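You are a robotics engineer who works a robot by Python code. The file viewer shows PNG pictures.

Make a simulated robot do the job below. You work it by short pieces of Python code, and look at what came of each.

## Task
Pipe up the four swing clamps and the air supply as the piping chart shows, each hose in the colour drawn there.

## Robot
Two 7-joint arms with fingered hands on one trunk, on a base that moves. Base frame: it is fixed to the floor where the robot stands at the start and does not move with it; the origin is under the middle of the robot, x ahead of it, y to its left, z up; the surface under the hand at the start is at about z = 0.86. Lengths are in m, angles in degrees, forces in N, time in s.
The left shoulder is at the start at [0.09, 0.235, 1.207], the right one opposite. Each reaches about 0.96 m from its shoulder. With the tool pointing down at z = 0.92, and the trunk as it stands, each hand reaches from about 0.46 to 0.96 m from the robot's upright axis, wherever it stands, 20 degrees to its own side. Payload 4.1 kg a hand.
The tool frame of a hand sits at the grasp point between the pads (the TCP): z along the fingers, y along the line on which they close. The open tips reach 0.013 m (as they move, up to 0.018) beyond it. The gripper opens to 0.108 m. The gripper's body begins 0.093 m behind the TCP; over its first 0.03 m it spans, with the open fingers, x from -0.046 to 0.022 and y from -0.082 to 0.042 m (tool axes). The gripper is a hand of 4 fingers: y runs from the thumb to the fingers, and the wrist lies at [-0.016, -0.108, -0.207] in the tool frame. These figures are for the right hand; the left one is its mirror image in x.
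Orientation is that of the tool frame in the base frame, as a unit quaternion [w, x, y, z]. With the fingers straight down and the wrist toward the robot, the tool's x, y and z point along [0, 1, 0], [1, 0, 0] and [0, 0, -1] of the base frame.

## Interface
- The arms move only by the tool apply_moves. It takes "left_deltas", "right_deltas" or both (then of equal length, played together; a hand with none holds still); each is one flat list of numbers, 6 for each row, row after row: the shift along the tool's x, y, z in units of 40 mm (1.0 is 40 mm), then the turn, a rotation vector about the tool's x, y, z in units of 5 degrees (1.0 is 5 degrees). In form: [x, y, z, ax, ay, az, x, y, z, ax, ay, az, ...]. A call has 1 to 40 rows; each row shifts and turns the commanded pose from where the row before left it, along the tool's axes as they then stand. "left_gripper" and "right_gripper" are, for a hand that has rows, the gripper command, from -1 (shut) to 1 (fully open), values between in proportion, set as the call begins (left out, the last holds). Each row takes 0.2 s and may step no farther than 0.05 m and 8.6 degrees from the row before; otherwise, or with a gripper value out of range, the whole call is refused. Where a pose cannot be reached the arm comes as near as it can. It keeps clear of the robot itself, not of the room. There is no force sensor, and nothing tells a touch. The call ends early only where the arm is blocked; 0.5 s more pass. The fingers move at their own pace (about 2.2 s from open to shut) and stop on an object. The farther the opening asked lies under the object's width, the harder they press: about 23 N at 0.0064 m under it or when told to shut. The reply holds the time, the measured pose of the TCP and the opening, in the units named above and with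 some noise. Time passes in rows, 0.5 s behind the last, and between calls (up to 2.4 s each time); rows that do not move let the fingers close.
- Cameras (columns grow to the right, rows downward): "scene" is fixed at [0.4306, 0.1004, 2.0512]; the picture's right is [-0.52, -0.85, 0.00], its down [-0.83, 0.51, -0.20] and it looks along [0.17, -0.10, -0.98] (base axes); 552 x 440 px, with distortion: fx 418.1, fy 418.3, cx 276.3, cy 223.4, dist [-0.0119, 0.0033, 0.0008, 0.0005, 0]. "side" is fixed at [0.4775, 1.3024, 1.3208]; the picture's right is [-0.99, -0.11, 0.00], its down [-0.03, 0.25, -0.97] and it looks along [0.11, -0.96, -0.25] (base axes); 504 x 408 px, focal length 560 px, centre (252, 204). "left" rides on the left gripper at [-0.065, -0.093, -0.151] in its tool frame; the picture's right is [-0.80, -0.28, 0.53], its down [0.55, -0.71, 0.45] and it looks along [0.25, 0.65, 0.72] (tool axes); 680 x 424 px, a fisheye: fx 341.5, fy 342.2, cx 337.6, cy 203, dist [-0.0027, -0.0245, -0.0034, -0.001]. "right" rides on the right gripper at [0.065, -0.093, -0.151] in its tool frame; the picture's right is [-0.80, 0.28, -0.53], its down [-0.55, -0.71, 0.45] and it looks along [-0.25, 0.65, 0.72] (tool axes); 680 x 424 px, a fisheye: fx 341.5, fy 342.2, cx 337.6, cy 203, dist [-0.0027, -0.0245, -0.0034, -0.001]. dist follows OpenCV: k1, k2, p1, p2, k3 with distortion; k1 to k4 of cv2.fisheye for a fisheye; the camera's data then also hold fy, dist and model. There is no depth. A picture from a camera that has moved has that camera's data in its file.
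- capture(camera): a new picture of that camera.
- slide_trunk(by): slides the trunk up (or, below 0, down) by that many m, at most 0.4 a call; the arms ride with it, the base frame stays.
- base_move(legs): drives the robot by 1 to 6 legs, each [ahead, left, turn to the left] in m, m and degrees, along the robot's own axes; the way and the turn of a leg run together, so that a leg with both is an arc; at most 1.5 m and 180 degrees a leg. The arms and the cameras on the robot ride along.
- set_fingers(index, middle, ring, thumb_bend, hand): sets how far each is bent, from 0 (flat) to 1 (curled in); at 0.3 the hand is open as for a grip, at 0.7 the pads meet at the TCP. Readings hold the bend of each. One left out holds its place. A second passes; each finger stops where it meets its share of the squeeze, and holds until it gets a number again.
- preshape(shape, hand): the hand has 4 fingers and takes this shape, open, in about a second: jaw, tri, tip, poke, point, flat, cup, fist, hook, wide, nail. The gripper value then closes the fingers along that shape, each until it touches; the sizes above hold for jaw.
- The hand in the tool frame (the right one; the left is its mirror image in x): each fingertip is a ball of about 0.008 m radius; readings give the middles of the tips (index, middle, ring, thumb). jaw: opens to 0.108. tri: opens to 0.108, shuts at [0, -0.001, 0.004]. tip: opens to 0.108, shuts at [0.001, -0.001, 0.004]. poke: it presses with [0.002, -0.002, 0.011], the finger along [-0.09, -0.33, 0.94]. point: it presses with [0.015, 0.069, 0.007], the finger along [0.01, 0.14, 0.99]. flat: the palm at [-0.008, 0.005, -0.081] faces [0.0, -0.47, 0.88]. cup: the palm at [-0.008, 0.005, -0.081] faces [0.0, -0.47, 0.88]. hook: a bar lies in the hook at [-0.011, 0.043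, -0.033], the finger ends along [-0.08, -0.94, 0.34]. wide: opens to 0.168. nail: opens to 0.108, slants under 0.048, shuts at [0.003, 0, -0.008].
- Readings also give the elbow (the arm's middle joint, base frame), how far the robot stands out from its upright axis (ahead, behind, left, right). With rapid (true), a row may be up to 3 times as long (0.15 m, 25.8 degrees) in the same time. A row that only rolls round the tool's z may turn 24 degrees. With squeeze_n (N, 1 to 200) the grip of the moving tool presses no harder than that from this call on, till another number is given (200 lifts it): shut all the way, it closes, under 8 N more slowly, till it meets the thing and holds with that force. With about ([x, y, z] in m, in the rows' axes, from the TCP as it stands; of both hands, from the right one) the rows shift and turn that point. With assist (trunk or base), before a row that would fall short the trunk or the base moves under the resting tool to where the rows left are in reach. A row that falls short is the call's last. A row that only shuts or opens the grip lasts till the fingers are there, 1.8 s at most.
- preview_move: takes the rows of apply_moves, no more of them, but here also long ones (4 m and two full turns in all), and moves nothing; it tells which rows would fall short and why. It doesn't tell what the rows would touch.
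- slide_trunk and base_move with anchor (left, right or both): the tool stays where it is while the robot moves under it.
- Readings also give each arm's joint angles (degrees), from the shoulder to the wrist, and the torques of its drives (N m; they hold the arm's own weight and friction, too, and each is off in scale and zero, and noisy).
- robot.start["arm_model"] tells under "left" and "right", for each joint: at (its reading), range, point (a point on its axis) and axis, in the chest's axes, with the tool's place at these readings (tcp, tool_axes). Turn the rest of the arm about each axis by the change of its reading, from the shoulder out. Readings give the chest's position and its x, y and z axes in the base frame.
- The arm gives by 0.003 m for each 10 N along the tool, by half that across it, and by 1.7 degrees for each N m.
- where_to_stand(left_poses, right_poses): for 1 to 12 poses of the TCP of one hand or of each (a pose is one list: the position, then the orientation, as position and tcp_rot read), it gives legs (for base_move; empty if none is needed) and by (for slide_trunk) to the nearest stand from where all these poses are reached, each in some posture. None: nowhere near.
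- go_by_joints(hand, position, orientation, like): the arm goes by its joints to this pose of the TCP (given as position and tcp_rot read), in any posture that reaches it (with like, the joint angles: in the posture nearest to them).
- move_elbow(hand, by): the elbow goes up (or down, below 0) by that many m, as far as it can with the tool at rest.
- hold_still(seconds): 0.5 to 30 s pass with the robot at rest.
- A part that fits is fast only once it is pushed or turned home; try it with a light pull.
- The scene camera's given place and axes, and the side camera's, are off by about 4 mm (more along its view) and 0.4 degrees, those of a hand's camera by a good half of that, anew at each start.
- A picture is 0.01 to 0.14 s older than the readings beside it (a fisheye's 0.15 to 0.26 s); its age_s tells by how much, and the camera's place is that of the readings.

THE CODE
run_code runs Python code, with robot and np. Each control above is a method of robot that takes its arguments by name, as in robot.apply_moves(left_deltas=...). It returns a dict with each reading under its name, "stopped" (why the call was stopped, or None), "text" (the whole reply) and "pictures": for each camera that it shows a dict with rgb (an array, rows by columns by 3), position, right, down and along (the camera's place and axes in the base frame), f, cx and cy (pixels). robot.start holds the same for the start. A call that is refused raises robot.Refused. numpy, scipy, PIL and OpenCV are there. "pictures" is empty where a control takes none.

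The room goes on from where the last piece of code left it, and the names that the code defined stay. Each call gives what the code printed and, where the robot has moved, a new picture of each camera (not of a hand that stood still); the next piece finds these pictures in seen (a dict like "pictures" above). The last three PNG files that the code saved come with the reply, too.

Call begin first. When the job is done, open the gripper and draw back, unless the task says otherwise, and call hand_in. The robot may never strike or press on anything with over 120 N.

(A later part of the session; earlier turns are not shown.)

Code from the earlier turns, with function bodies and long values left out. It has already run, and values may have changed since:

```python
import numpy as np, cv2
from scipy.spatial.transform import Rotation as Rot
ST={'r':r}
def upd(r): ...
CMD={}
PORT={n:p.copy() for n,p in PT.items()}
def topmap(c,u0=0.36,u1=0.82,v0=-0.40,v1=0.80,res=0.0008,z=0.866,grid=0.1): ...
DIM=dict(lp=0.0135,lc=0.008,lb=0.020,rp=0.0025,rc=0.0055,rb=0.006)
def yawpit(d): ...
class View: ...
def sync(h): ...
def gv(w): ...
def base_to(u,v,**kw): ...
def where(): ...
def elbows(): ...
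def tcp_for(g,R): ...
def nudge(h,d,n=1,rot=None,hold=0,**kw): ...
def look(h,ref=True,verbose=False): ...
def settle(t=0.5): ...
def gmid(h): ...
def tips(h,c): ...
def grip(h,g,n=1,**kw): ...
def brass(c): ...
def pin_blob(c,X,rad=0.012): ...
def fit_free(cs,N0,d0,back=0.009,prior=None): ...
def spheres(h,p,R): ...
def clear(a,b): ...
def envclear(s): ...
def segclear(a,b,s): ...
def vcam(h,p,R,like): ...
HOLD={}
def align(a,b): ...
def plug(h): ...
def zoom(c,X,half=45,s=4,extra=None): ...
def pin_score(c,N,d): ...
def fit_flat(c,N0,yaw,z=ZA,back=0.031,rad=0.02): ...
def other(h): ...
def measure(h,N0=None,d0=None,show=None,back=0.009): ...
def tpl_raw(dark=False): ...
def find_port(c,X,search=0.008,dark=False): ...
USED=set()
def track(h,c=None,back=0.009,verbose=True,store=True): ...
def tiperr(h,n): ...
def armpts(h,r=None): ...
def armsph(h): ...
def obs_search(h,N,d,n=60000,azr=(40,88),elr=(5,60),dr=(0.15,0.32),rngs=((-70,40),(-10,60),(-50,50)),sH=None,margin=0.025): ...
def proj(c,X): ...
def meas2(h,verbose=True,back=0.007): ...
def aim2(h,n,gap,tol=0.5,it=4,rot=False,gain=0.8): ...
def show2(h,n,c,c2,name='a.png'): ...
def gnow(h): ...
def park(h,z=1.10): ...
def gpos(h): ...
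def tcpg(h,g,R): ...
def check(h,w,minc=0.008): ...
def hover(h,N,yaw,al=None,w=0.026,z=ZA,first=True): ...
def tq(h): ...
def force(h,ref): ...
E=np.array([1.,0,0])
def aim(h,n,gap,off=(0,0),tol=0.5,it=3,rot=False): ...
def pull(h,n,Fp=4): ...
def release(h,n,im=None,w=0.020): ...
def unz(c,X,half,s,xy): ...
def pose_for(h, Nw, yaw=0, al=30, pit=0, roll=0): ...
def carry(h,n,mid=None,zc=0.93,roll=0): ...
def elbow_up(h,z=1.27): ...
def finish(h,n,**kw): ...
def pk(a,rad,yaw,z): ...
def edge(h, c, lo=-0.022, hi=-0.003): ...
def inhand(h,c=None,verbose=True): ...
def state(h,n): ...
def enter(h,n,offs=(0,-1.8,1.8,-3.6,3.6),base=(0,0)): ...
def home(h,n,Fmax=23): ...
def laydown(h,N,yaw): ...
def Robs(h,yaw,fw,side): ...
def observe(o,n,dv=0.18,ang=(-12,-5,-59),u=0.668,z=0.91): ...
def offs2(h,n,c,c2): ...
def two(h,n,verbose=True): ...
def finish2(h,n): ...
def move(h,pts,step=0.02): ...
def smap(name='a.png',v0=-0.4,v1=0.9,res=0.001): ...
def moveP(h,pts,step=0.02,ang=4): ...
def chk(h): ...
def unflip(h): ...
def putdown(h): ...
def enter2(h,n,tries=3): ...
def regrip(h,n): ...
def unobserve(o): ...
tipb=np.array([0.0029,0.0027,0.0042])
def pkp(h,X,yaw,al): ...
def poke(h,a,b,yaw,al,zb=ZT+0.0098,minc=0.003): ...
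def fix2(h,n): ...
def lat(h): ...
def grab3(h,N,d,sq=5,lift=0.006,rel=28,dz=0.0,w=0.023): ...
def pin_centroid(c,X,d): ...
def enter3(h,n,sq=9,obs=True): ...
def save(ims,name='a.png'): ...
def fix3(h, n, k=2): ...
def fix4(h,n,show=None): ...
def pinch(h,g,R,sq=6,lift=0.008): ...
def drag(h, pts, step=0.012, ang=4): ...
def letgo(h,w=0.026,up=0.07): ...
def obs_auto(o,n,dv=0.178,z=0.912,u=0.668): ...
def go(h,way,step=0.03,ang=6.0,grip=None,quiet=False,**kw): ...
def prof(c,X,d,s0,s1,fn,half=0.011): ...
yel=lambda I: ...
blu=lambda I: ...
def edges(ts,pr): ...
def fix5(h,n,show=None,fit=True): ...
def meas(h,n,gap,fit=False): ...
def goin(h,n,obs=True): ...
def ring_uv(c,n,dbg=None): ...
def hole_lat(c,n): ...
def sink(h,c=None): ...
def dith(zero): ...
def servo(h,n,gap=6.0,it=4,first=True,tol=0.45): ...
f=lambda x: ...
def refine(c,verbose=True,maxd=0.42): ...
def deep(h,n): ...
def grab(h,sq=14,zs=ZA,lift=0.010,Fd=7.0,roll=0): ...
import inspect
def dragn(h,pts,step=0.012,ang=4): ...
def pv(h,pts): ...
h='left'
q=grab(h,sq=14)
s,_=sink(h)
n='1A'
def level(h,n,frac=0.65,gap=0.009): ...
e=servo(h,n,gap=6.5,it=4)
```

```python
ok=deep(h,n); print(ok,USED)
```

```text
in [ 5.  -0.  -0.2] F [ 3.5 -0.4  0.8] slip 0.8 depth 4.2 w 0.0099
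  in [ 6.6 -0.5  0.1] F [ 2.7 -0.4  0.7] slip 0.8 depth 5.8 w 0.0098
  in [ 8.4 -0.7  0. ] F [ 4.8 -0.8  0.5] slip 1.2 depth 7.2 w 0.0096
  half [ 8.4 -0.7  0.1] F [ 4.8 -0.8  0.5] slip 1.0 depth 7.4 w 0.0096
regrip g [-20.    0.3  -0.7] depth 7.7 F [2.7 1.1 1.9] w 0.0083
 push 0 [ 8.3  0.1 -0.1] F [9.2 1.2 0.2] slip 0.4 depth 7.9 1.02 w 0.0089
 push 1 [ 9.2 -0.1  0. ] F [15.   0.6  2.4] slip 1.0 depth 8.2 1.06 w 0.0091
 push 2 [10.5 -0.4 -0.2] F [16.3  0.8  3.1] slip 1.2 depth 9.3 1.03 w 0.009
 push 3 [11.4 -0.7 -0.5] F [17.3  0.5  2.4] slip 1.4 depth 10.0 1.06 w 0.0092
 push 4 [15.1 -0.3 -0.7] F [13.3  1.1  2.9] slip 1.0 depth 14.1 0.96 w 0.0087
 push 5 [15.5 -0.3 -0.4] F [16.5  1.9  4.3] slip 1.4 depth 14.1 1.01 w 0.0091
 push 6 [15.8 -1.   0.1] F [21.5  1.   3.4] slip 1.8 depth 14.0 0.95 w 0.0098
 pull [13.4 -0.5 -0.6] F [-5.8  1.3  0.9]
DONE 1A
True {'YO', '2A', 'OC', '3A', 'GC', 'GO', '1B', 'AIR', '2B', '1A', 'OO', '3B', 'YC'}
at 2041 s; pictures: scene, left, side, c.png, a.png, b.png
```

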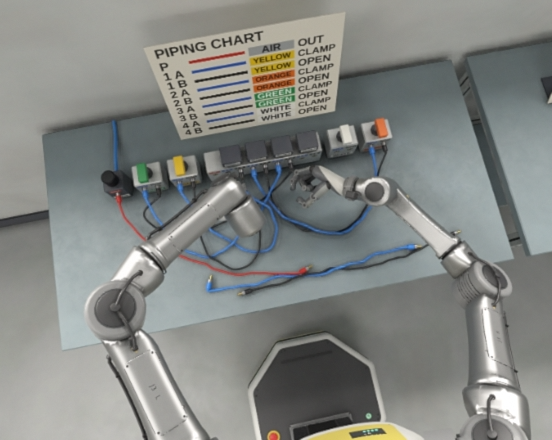

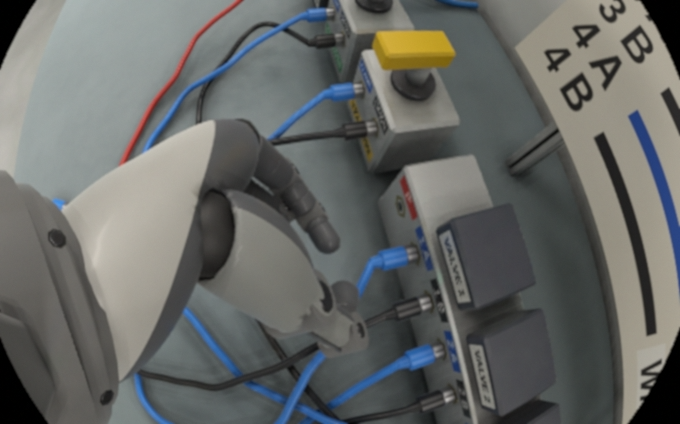

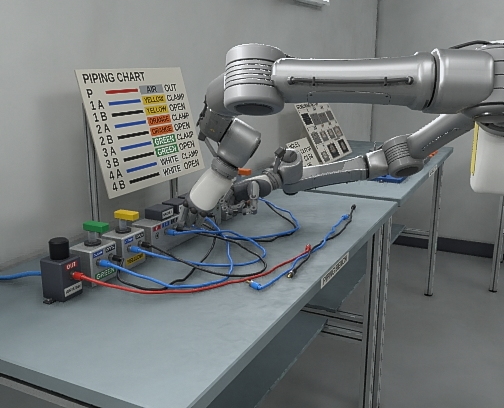

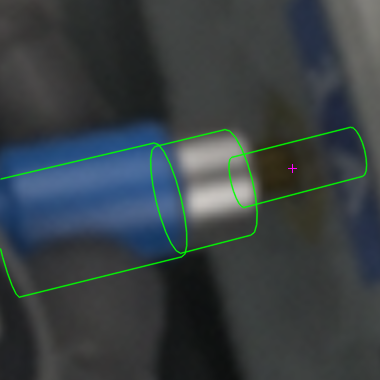

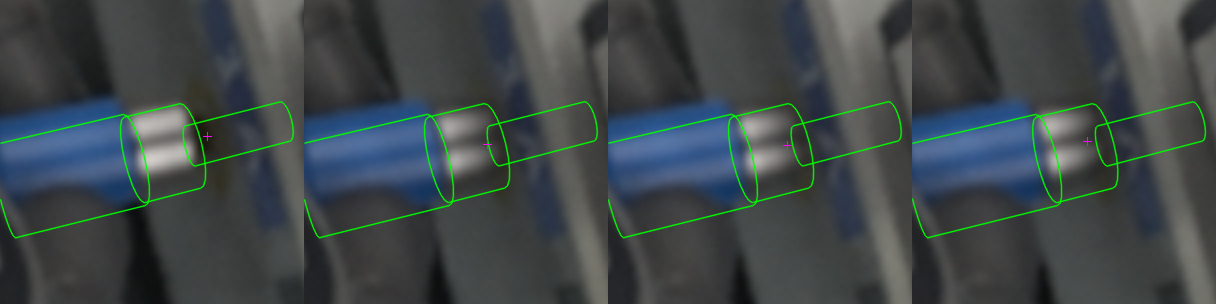

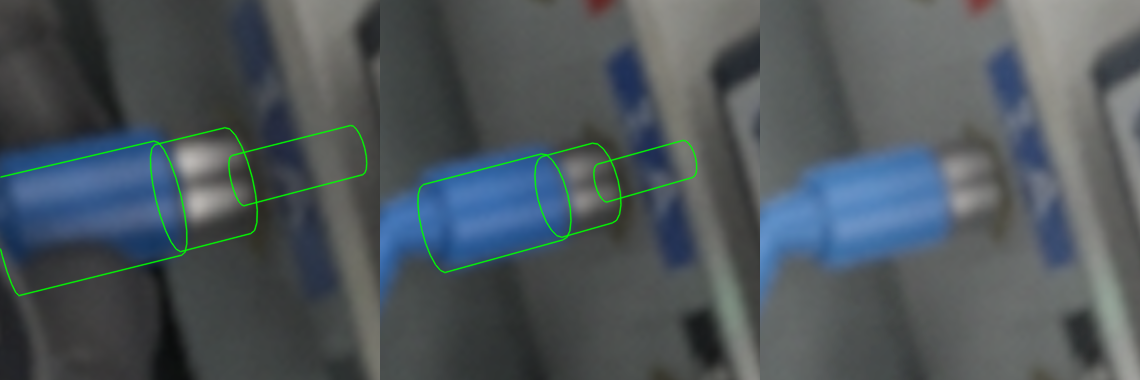

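```python
unobserve('right'); park('left'); unflip('right'); unflip('left'); elbow_up('right'); elbow_up('left'); smap()
c=look('right'); cl=look('left')
save([topmap(c,0.38,0.60,0.02,0.30,0.0005,z=0.867,grid=0.05),topmap(cl,0.38,0.60,0.02,0.30,0.0005,z=0.867,grid=0.05)],'b.png')
```

```text
parked right [ 0.524 -0.144  1.097] [ 0.208 -0.42   1.332] [67.0, 86.0, -57.9, 117.8, -110.0, 66.2, -125.8]
parked left [0.523 0.462 1.1  ] [0.208 0.712 1.431] [107.4, 86.1, -108.1, 117.6, -107.2, 50.5, -118.3]
at 2050 s; pictures: scene, right, left, side, a.png, b.png
```

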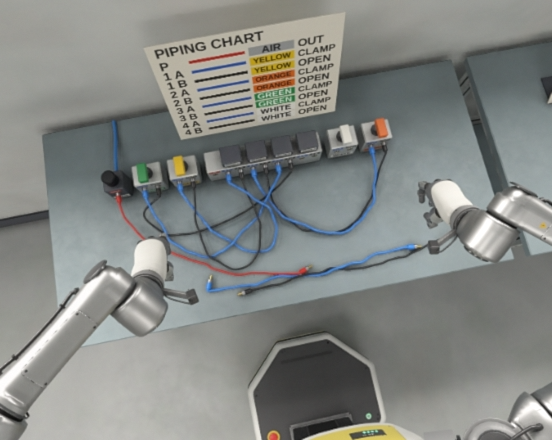

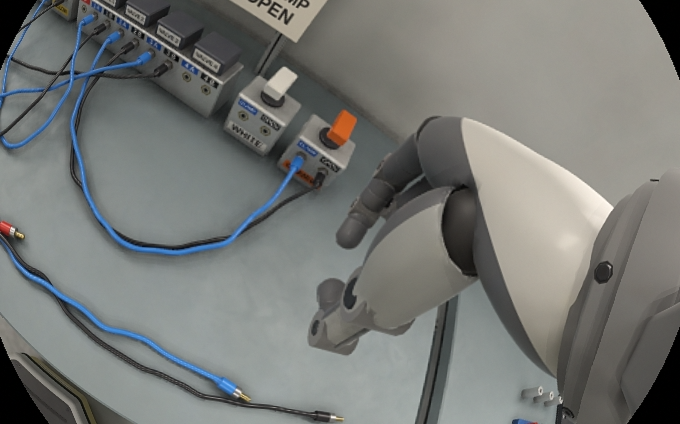

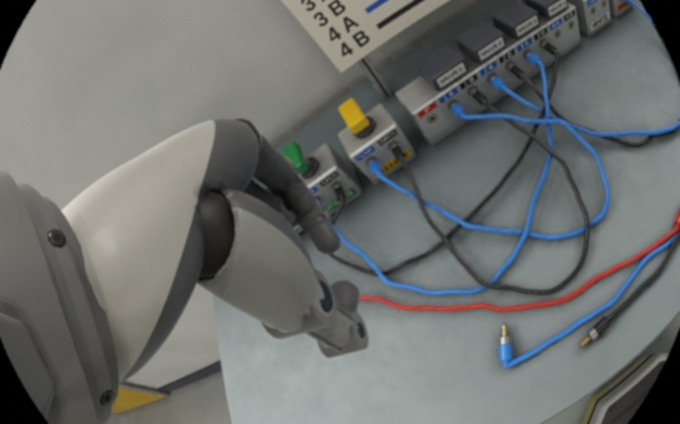

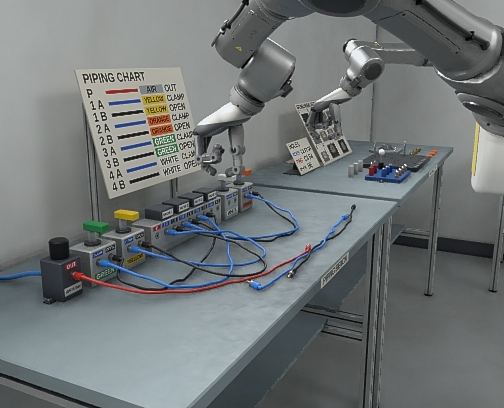

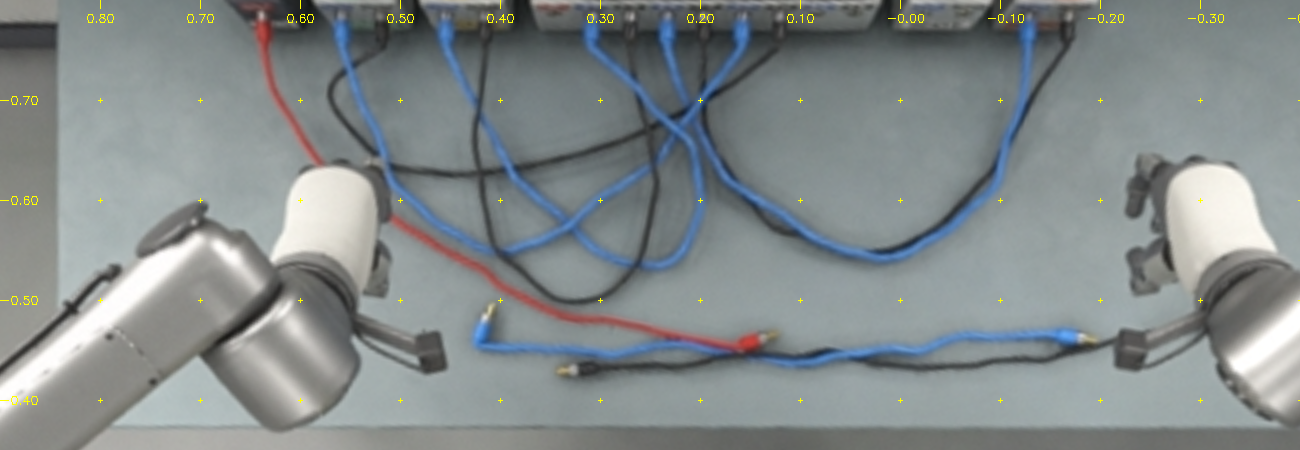

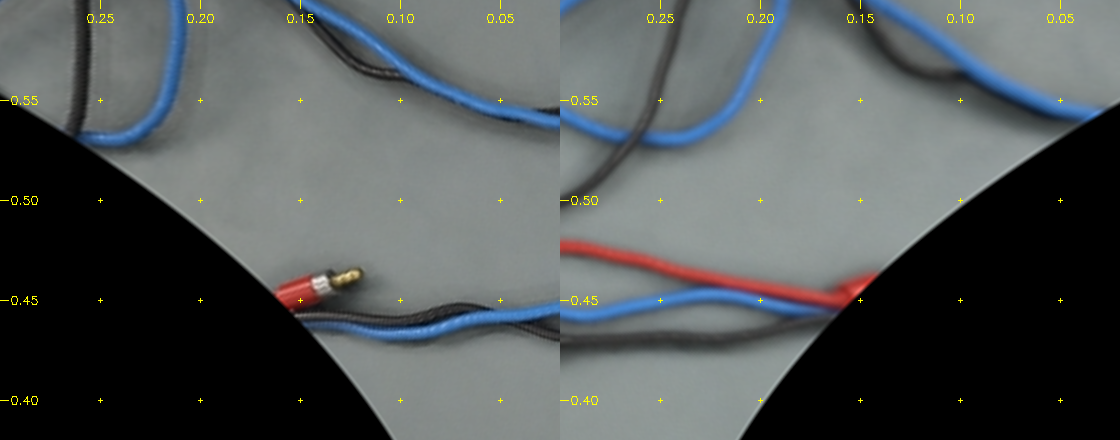

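```python
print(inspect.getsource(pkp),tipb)
look('right',False); p,R=CMD['right']; go('right',[(p+[-0.02,-0.10,0.02],R)],step=0.04,quiet=True)
base_to(-0.09,0.20)
h='left'; upd(robot.preshape(shape='poke',hand=h)); look(h,False)
go(h,[pkp(h,[0.45,0.27,0.99],-90,10)],step=0.035,quiet=True); settle(); cl=look(h); print(elbows()[h],ST['r'][h+'_joint angles'])
save([topmap(cl,0.38,0.60,-0.05,0.45,0.0005,z=0.866,grid=0.05)],'b.png')
```

```text
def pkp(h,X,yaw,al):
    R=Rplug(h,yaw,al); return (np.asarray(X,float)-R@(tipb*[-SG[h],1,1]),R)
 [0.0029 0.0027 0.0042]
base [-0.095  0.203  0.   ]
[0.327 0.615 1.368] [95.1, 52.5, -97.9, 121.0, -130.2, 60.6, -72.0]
at 2058 s; pictures: scene, right, left, side, b.png
```

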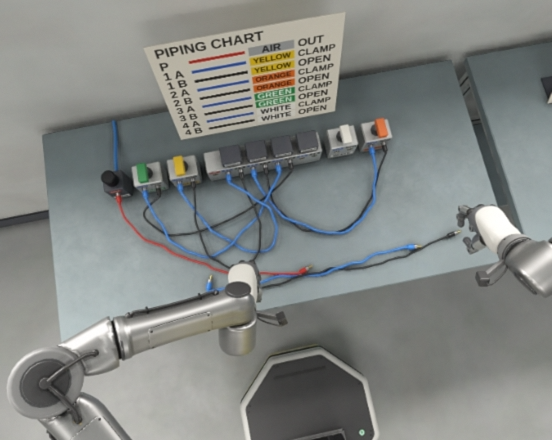

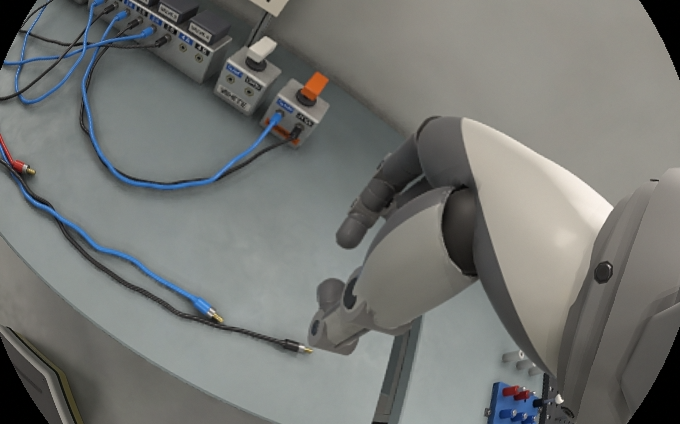

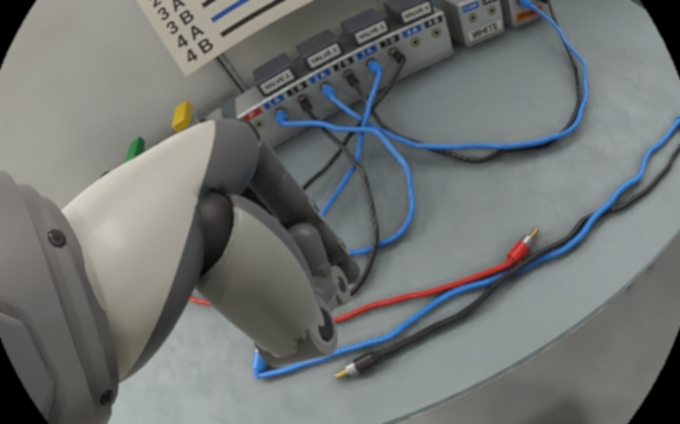

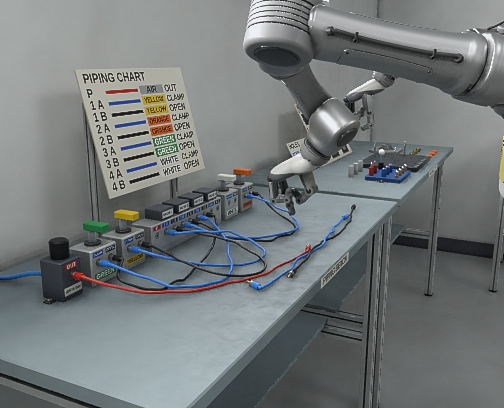

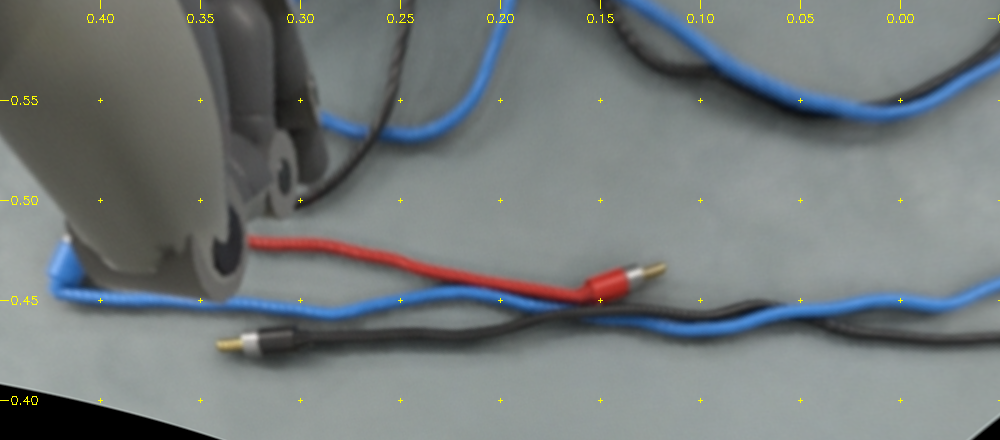

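```python
poke(h,[0.460,0.272],[0.502,0.195],-90,10)
look(h,False); go(h,[pkp(h,[0.45,0.29,0.99],-90,10)],step=0.035,quiet=True); settle(); cl=look(h)
save([topmap(cl,0.38,0.60,-0.05,0.45,0.0005,z=0.866,grid=0.05)],'b.png')
```

```text
[0.4604 0.2704 0.8695]
at 2070 s; pictures: scene, left, side, b.png
```

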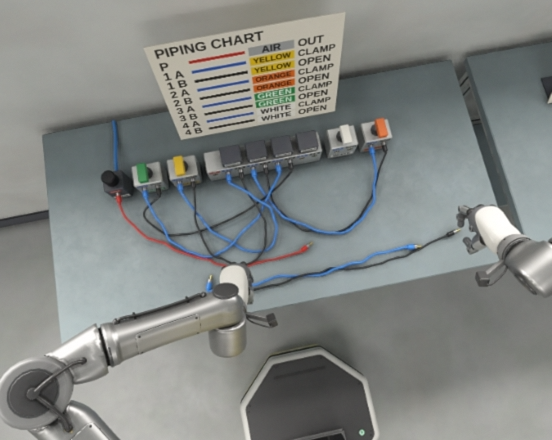

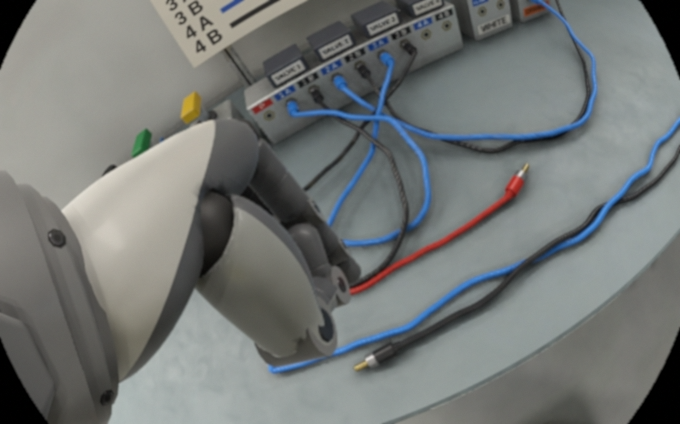

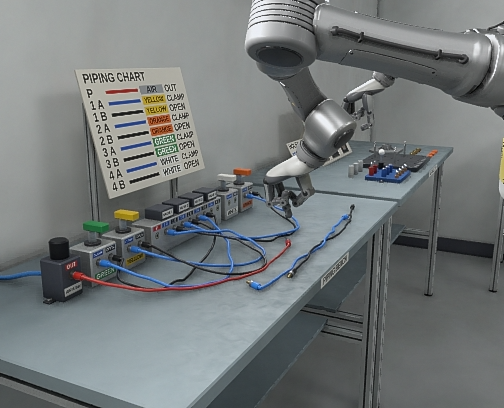

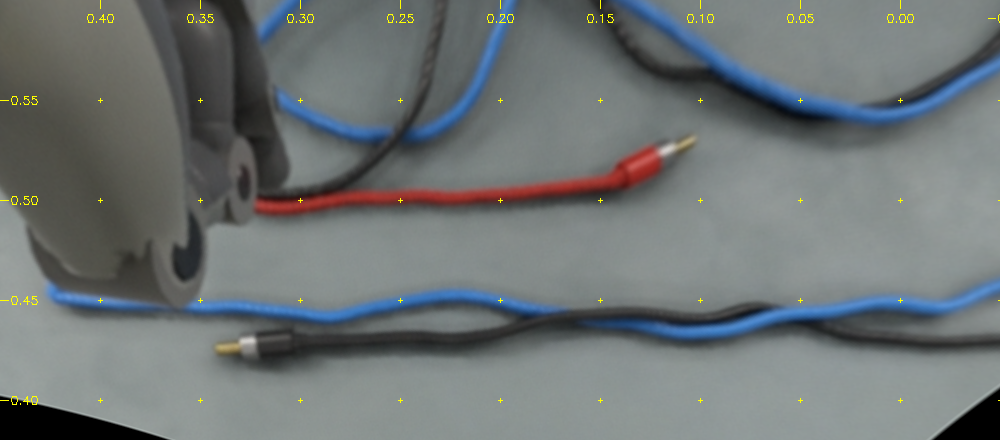

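```python
p,R=CMD[h]; go(h,[(p+[0,0,0.04],R)],quiet=True); upd(robot.preshape(shape='nail',hand=h)); look(h,False); grip(h,gv(0.022),3)
base_to(-0.04,0.20); hover(h,[0.525,0.114],-65,al=30,w=0.021)
```

```text
base [-0.04   0.201  0.2  ]
far fit [0.5234 0.1157 0.8672] -63.5 0.54
near fit [0.5232 0.1156 0.8672] -65.3 0.64 elbow [0.426 0.489 1.201] [76.9, 25.8, -92.0, 107.1, -153.5, 79.8, -32.3]
at 2081 s; pictures: scene, right, left, side, a.png
```

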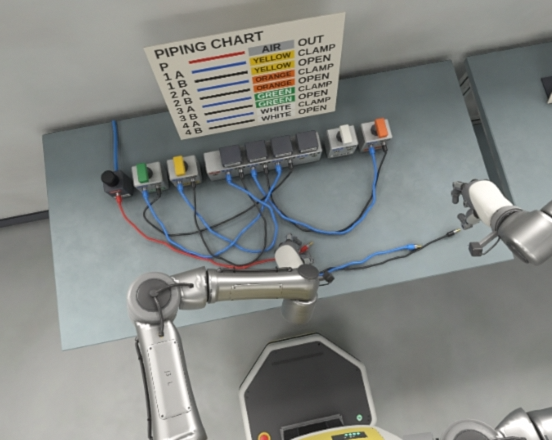

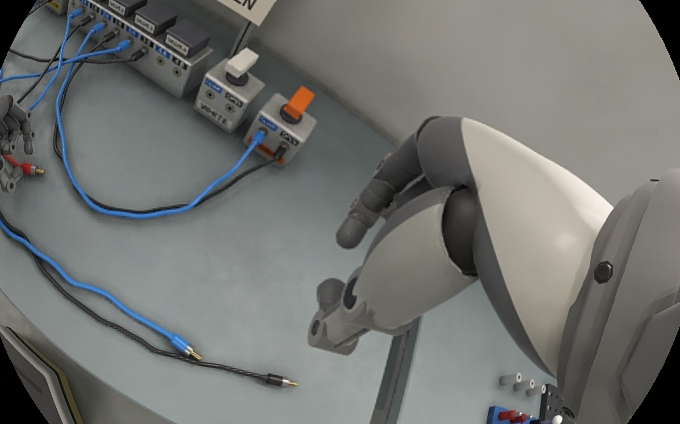

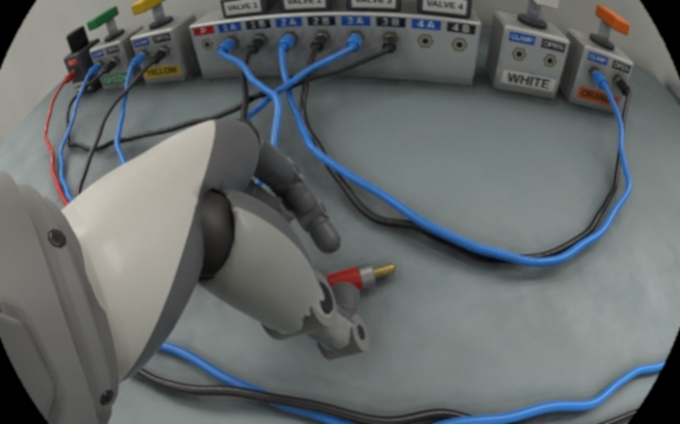

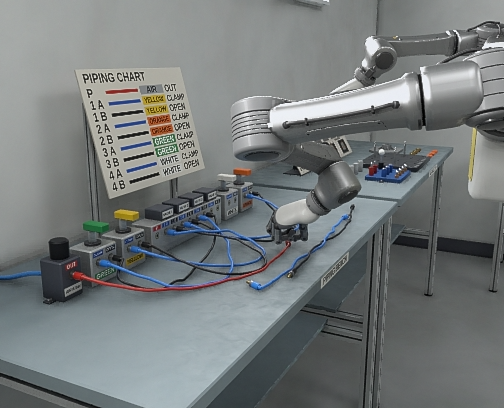

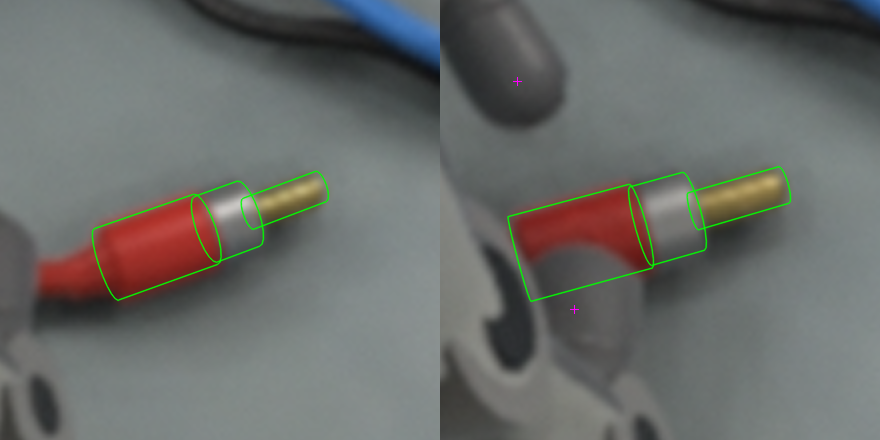

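```python
q=grab(h,sq=14); s,_=sink(h); n='P'
if q>0.45 and s>-6:
    carry(h,n,mid=[[0.60,0.13,0.94,-50],[0.665,0.22,0.95,-25],[0.69,0.30,0.945,-5]],zc=0.935,roll=25); sink(h)
```

```text
down [-0.3  0.3  3.2] F [ 0.   1.4 -8.9]
shut w 0.0128 [-0.3  0.5  1.3]
inhand ahead,y,up mm [19.2 -0.1 -0. ] yaw,pit [-1.3 -0.1] iou 0.59 w 0.0119 edge [-8.   1.2]
  sink -1.1 mm, w 0.0119, tips [[-3.5, 12.2, -7.4], [-1.2, -13.6, -10.3]] iou 0.6
  sink -1.1 mm, w 0.0119, tips [[-3.5, 12.2, -7.4], [-1.2, -13.6, -10.3]] iou 0.6
left ['P'] shift mm [-0.   0.7  0.1] deg [ 0.02 -0.01 -0.  ] res 0.02
inhand ahead,y,up mm [19.5 -0.6 -0.1] yaw,pit [-3.  -0.3] iou 0.73 w 0.0079 edge [-7.6  1.2]
tip [-12.   -1.2  -2.5] [0.407 0.564 1.194] [70.7, 36.1, -72.5, 69.5, -127.5, 77.2, -21.1]
  sink -1.7 mm, w 0.0079, tips [[-2.4, 11.8, -7.4], [-1.1, -12.7, -8.8]] iou 0.75
at 2093 s; pictures: scene, left, side, b.png, c.png
```

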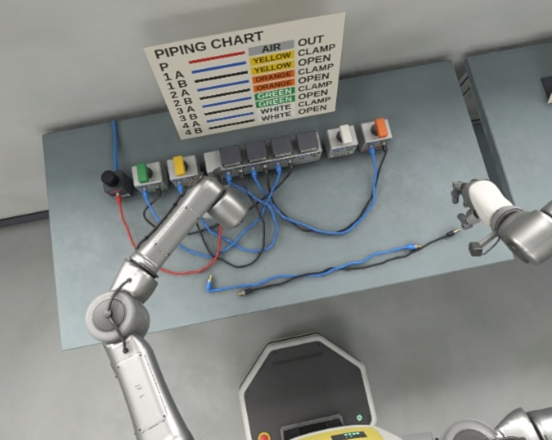

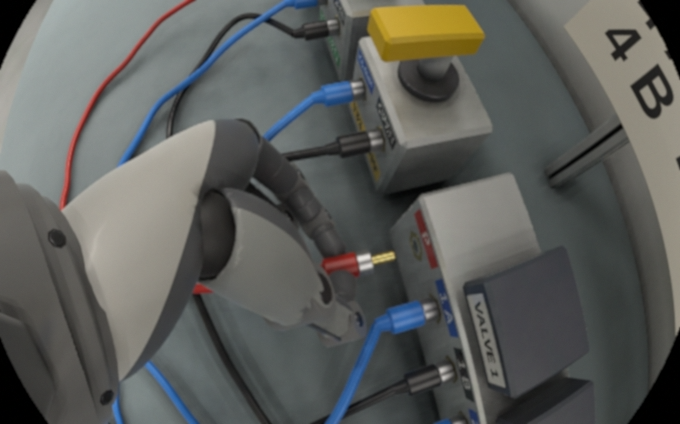

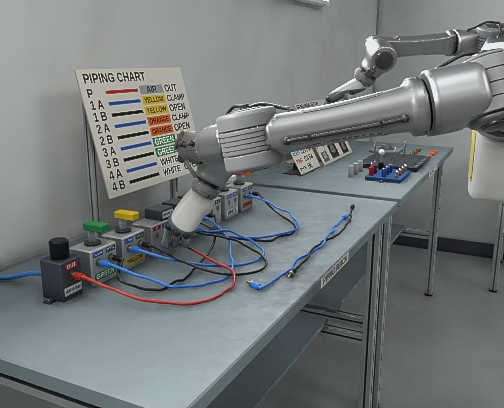

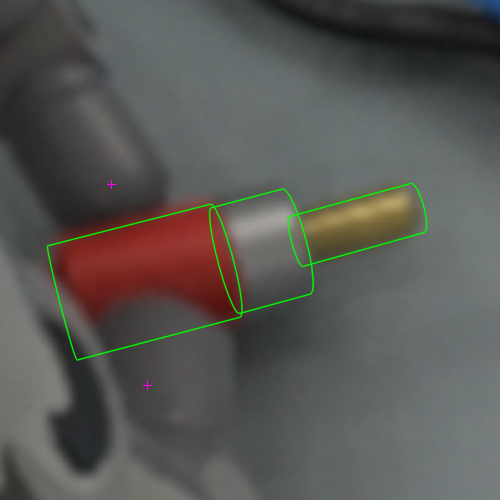

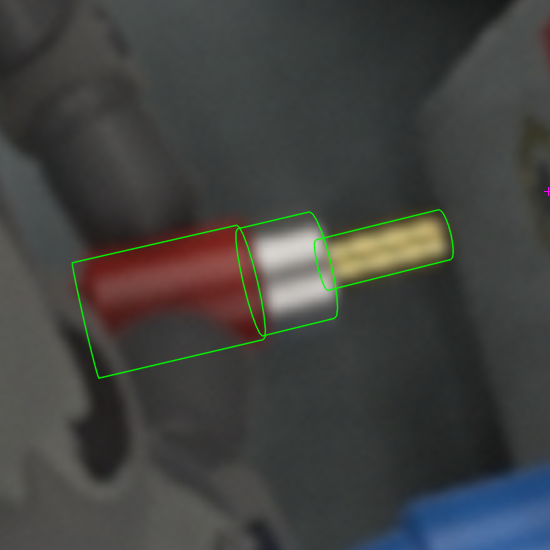

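```python
def nbclear(h,n,nb):
    p,R=CMD[h]; N,d=plug(h); s=spheres(h,p+PORT[n]-N,R)
    P_=np.array([PORT[nb]+[-x,0,0] for x in np.arange(0.002,0.036,0.003)])
    return round(float((np.linalg.norm(s[:,None,:3]-P_[None],axis=2)-s[:,3:4]-0.0063).min()),4)
print(nbclear(h,n,'YO'),nbclear(h,n,'1A'))
elbow_up(h,1.25)
aim(h,n,0.010,rot=True,it=1); obs_auto(other(h),n,z=0.925,u=0.66,dv=0.17); fix2(h,n); e=servo(h,n,gap=6.5,it=4); print(e,np.round(yawpit(plug(h)[1]),1))
```

```text
0.0068 0.0027
elbow [0.419 0.543 1.25 ] [81.7, 36.4, -93.1, 68.2, -113.5, 66.7, -14.9]
  aim 1 [-10.4   0.1   2. ] [-0.2 -0. ]
observer (-12, -5, -59) 0.128 [ 0.31  -0.208  1.047] [42.4, 35.4, -46.7, 66.7, -69.6, 35.8, -171.6]
inhand ahead,y,up mm [19.3 -1.  -0.1] yaw,pit [-2.1 -0.2] iou 0.67 w 0.0087 edge [-7.8  1.1]
 fix2 along ray mm 1.8 two [ 1.3 -1. ] q 0.67 0.38
 fix2 along ray mm 0.1 two [ 1.3 -1. ] q 0.67 0.39
 fix5 tip [-10.7   1.6  -1.7] dir [ 1.8 -6.3] prof [ 0.2 -0.6] 6.5/0.47 7.1/0.38 w 0.0087
   hole [(0.47, 0.28), (0.78, 0.59)] e [-4.2  2.2 -2.9] lat [-1.93 -1.45]
  sink -2.9 mm, w 0.0087, tips [[-3.4, 11.8, -8.1], [-1.0, -12.6, -9.7]] iou 0.73
 fix5 tip [-7.2  0.4  1.1] dir [ 1.9 -6.3] prof [ 0.1 -1.4] 6.6/0.46 6.8/0.38 w 0.0087
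   hole [(0.22, 0.26), (0.78, 0.65)] e [-0.7  0.7  0.1] lat [-0.7   0.39]
  sink -2.8 mm, w 0.0087, tips [[-3.4, 11.8, -8.1], [-1.0, -12.6, -9.7]] iou 0.73
 fix5 tip [-6.2 -0.7  1.2] dir [ 1.8 -6.3] prof [-0.   0.4] 6.6/0.46 6.7/0.40 w 0.0087
   hole [(0.25, 0.34), (0.8, 0.69)] e [ 0.3 -0.4  0.1] lat [ 0.35 -0.13]
  sink -2.8 mm, w 0.0087, tips [[-3.4, 11.8, -8.1], [-1.0, -12.6, -9.7]] iou 0.71
0.35920073980347855 [ 1.8 -6.3]
at 2104 s; pictures: scene, right, left, side, e.png
```

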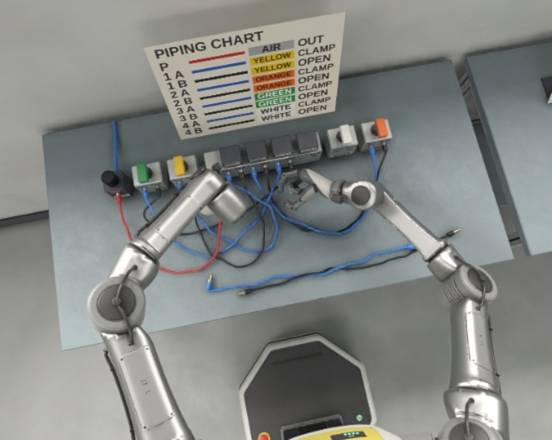

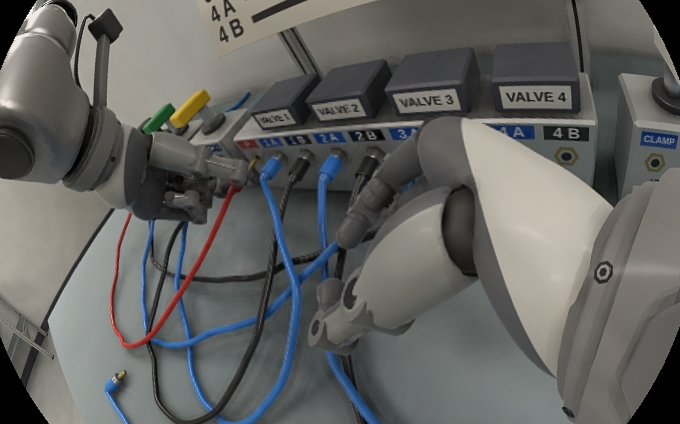

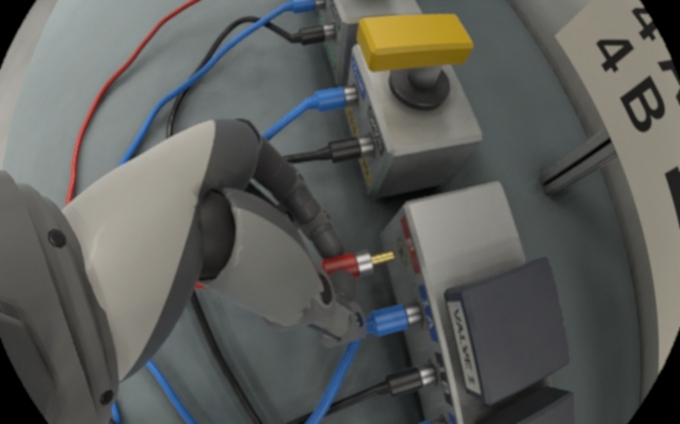

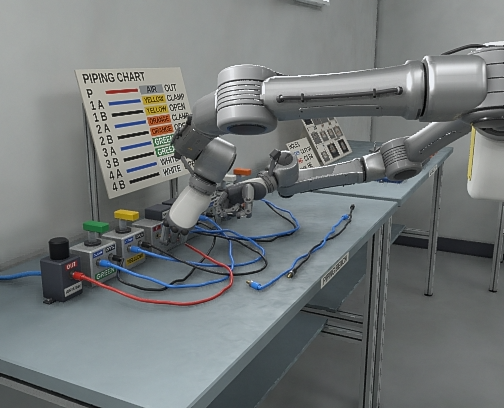

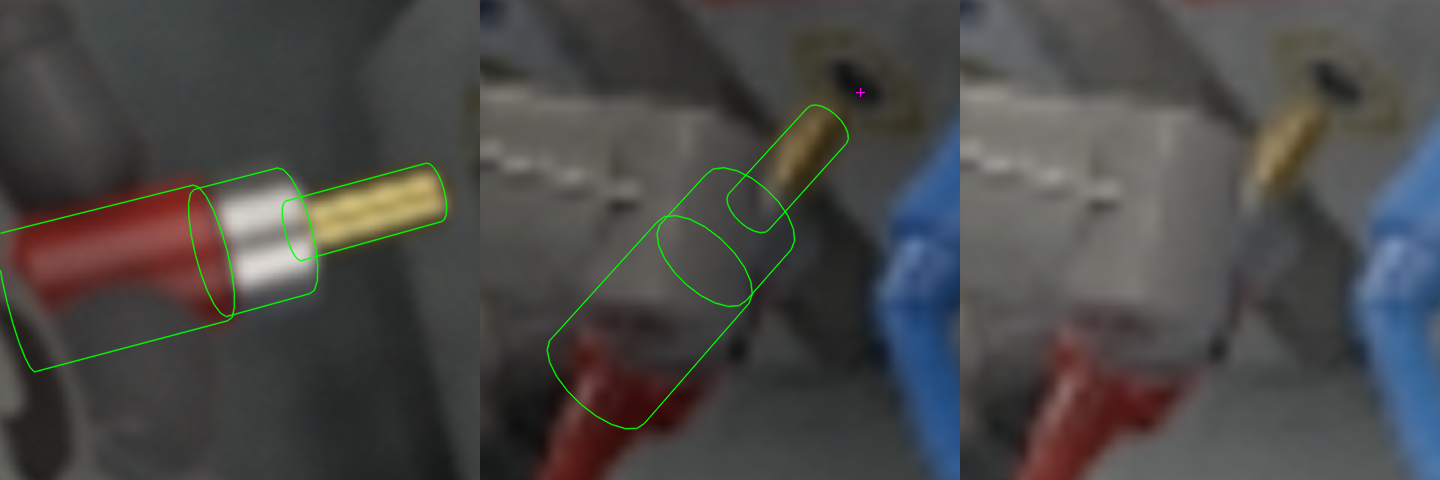

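```python
ok=goin(h,n); print(ok)
```

```text
in [ 2.2 -1.1  1. ] F [-0.  -0.9  0.6] slip 0.0 depth 2.2 w 0.0088
  in [ 2.2 -2.1  1.3] F [ 0.3 -0.6  0.4] slip 0.2 depth 2.0 w 0.0101
  in [ 3.1 -1.3  0.3] F [ 1.7 -0.7  0.8] slip 0.4 depth 2.7 w 0.0094
True
at 2110 s; pictures: scene, left, side, c.png
```

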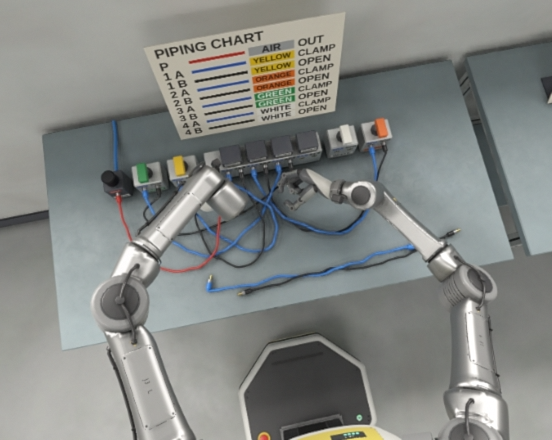

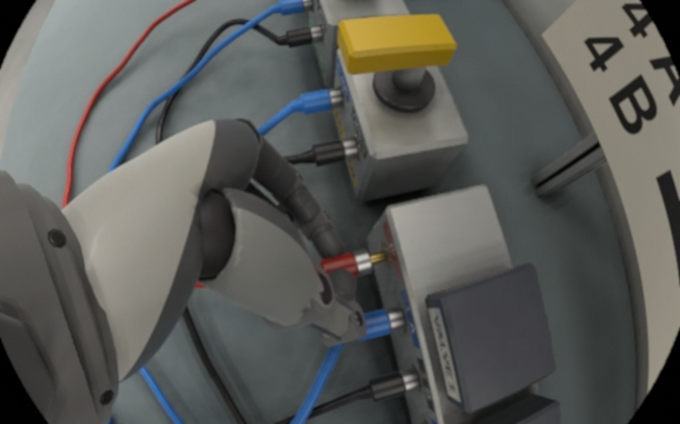

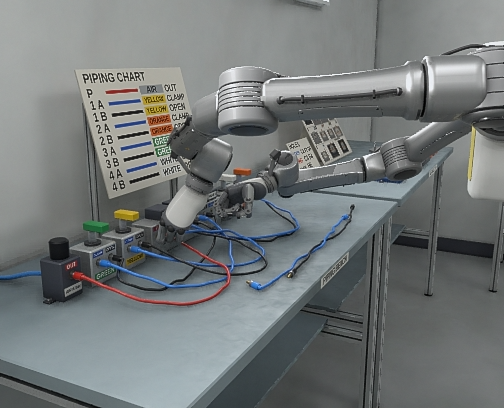

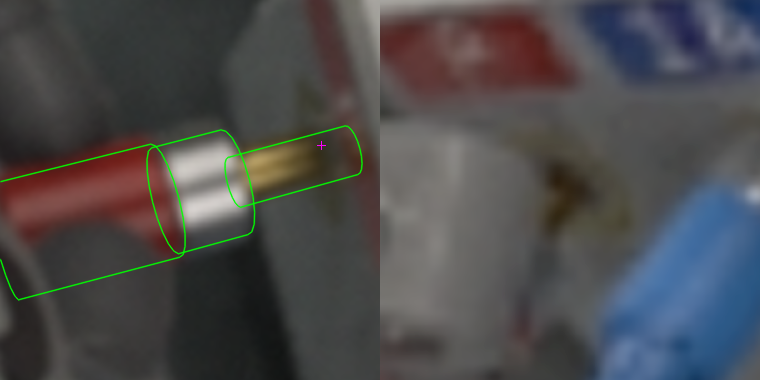

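```python
ok=deep(h,n); print(ok,USED)
```

```text
in [ 6.3 -0.4  2.2] F [ 4.3 -0.8  0.7] slip 0.6 depth 5.7 w 0.0094
  in [ 6.2 -2.4  1.5] F [ 4.2 -1.4  0.5] slip 0.8 depth 5.4 w 0.0094
  in [ 7.9 -2.1  1.3] F [ 5.4 -1.8  1.1] slip 0.8 depth 7.1 w 0.0093
  half [ 7.9 -2.1  1.3] F [ 5.4 -1.8  1.1] slip 0.8 depth 7.1 w 0.0093
regrip g [-19.3   0.9  -0.8] depth 7.6 F [1.9 0.8 0.4] w 0.0097
 push 0 [ 8.2 -0.1  0.3] F [6.7 0.4 1.3] slip 0.6 depth 7.6 1.15 w 0.0096
 push 1 [11.2 -2.1 -0.8] F [11.3  0.1  1.3] slip 1.2 depth 10.0 1.17 w 0.01
 push 2 [12.5 -1.5 -0.9] F [14.6  1.2  1.9] slip 1.6 depth 10.9 1.16 w 0.0109
 push 3 [16.  -1.5 -0.3] F [9.5 1.5 2.1] slip 1.6 depth 14.4 1.05 w 0.0104
 push 4 [16.1 -1.5 -0.3] F [13.1  1.6  3. ] slip 2.0 depth 14.1 1.09 w 0.0104
 push 5 [17.7 -2.5  0.3] F [18.1  1.8  3.6] slip 2.4 depth 15.3 1.07 w 0.0105
 pull [14.8 -1.3  0.6] F [-5.6  1.2  3.2]
DONE P
True {'P', 'YO', '2A', 'OC', '3A', 'GC', 'GO', '1B', 'AIR', '2B', '1A', 'OO', '3B', 'YC'}
at 2140 s; pictures: scene, left, side, c.png, a.png, b.png
```

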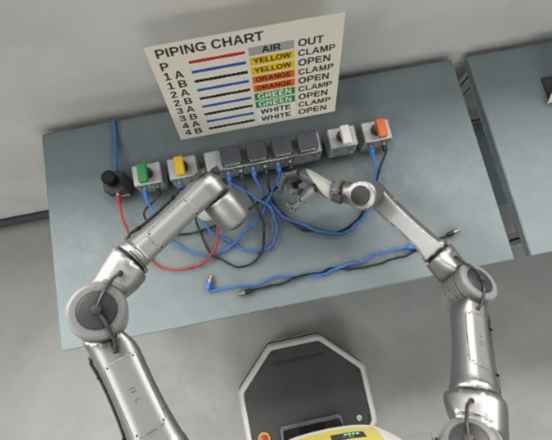

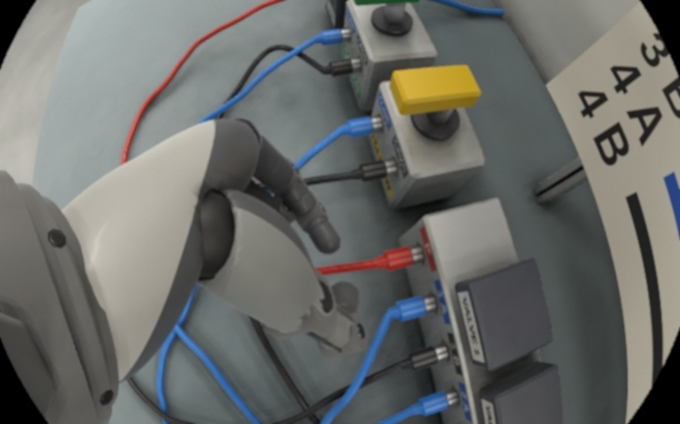

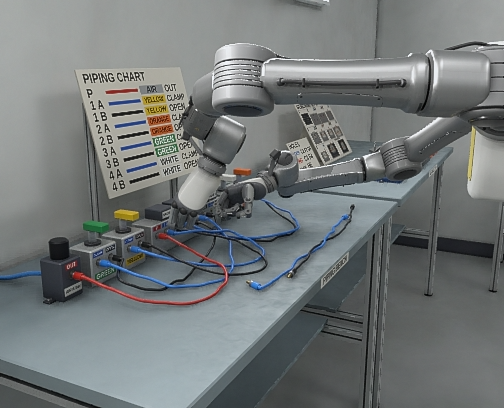

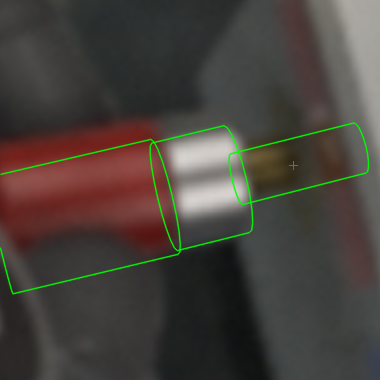

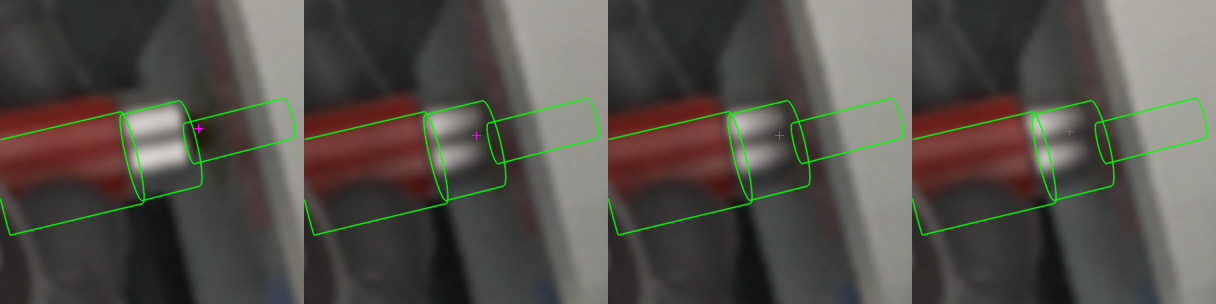

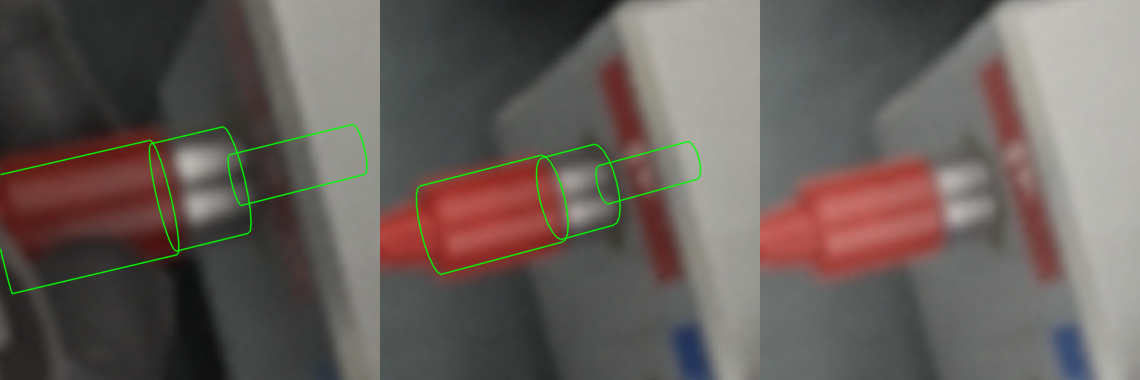

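```python
unobserve('right'); park('left'); unflip('right'); unflip('left'); elbow_up('right'); elbow_up('left'); smap()
c=look('right'); cl=look('left')
save([topmap(cl,0.36,0.62,0.10,0.56,0.0007,z=0.867,grid=0.05),topmap(c,0.36,0.62,-0.36,0.10,0.0007,z=0.867,grid=0.05)],'b.png')
```

```text
parked right [ 0.519 -0.1    1.097] [ 0.208 -0.379  1.334] [70.3, 86.6, -60.9, 118.8, -109.0, 66.3, -124.8]
parked left [0.518 0.501 1.101] [0.204 0.752 1.422] [105.4, 87.6, -104.8, 118.6, -107.1, 51.9, -118.9]
at 2148 s; pictures: scene, right, left, side, a.png, b.png
```

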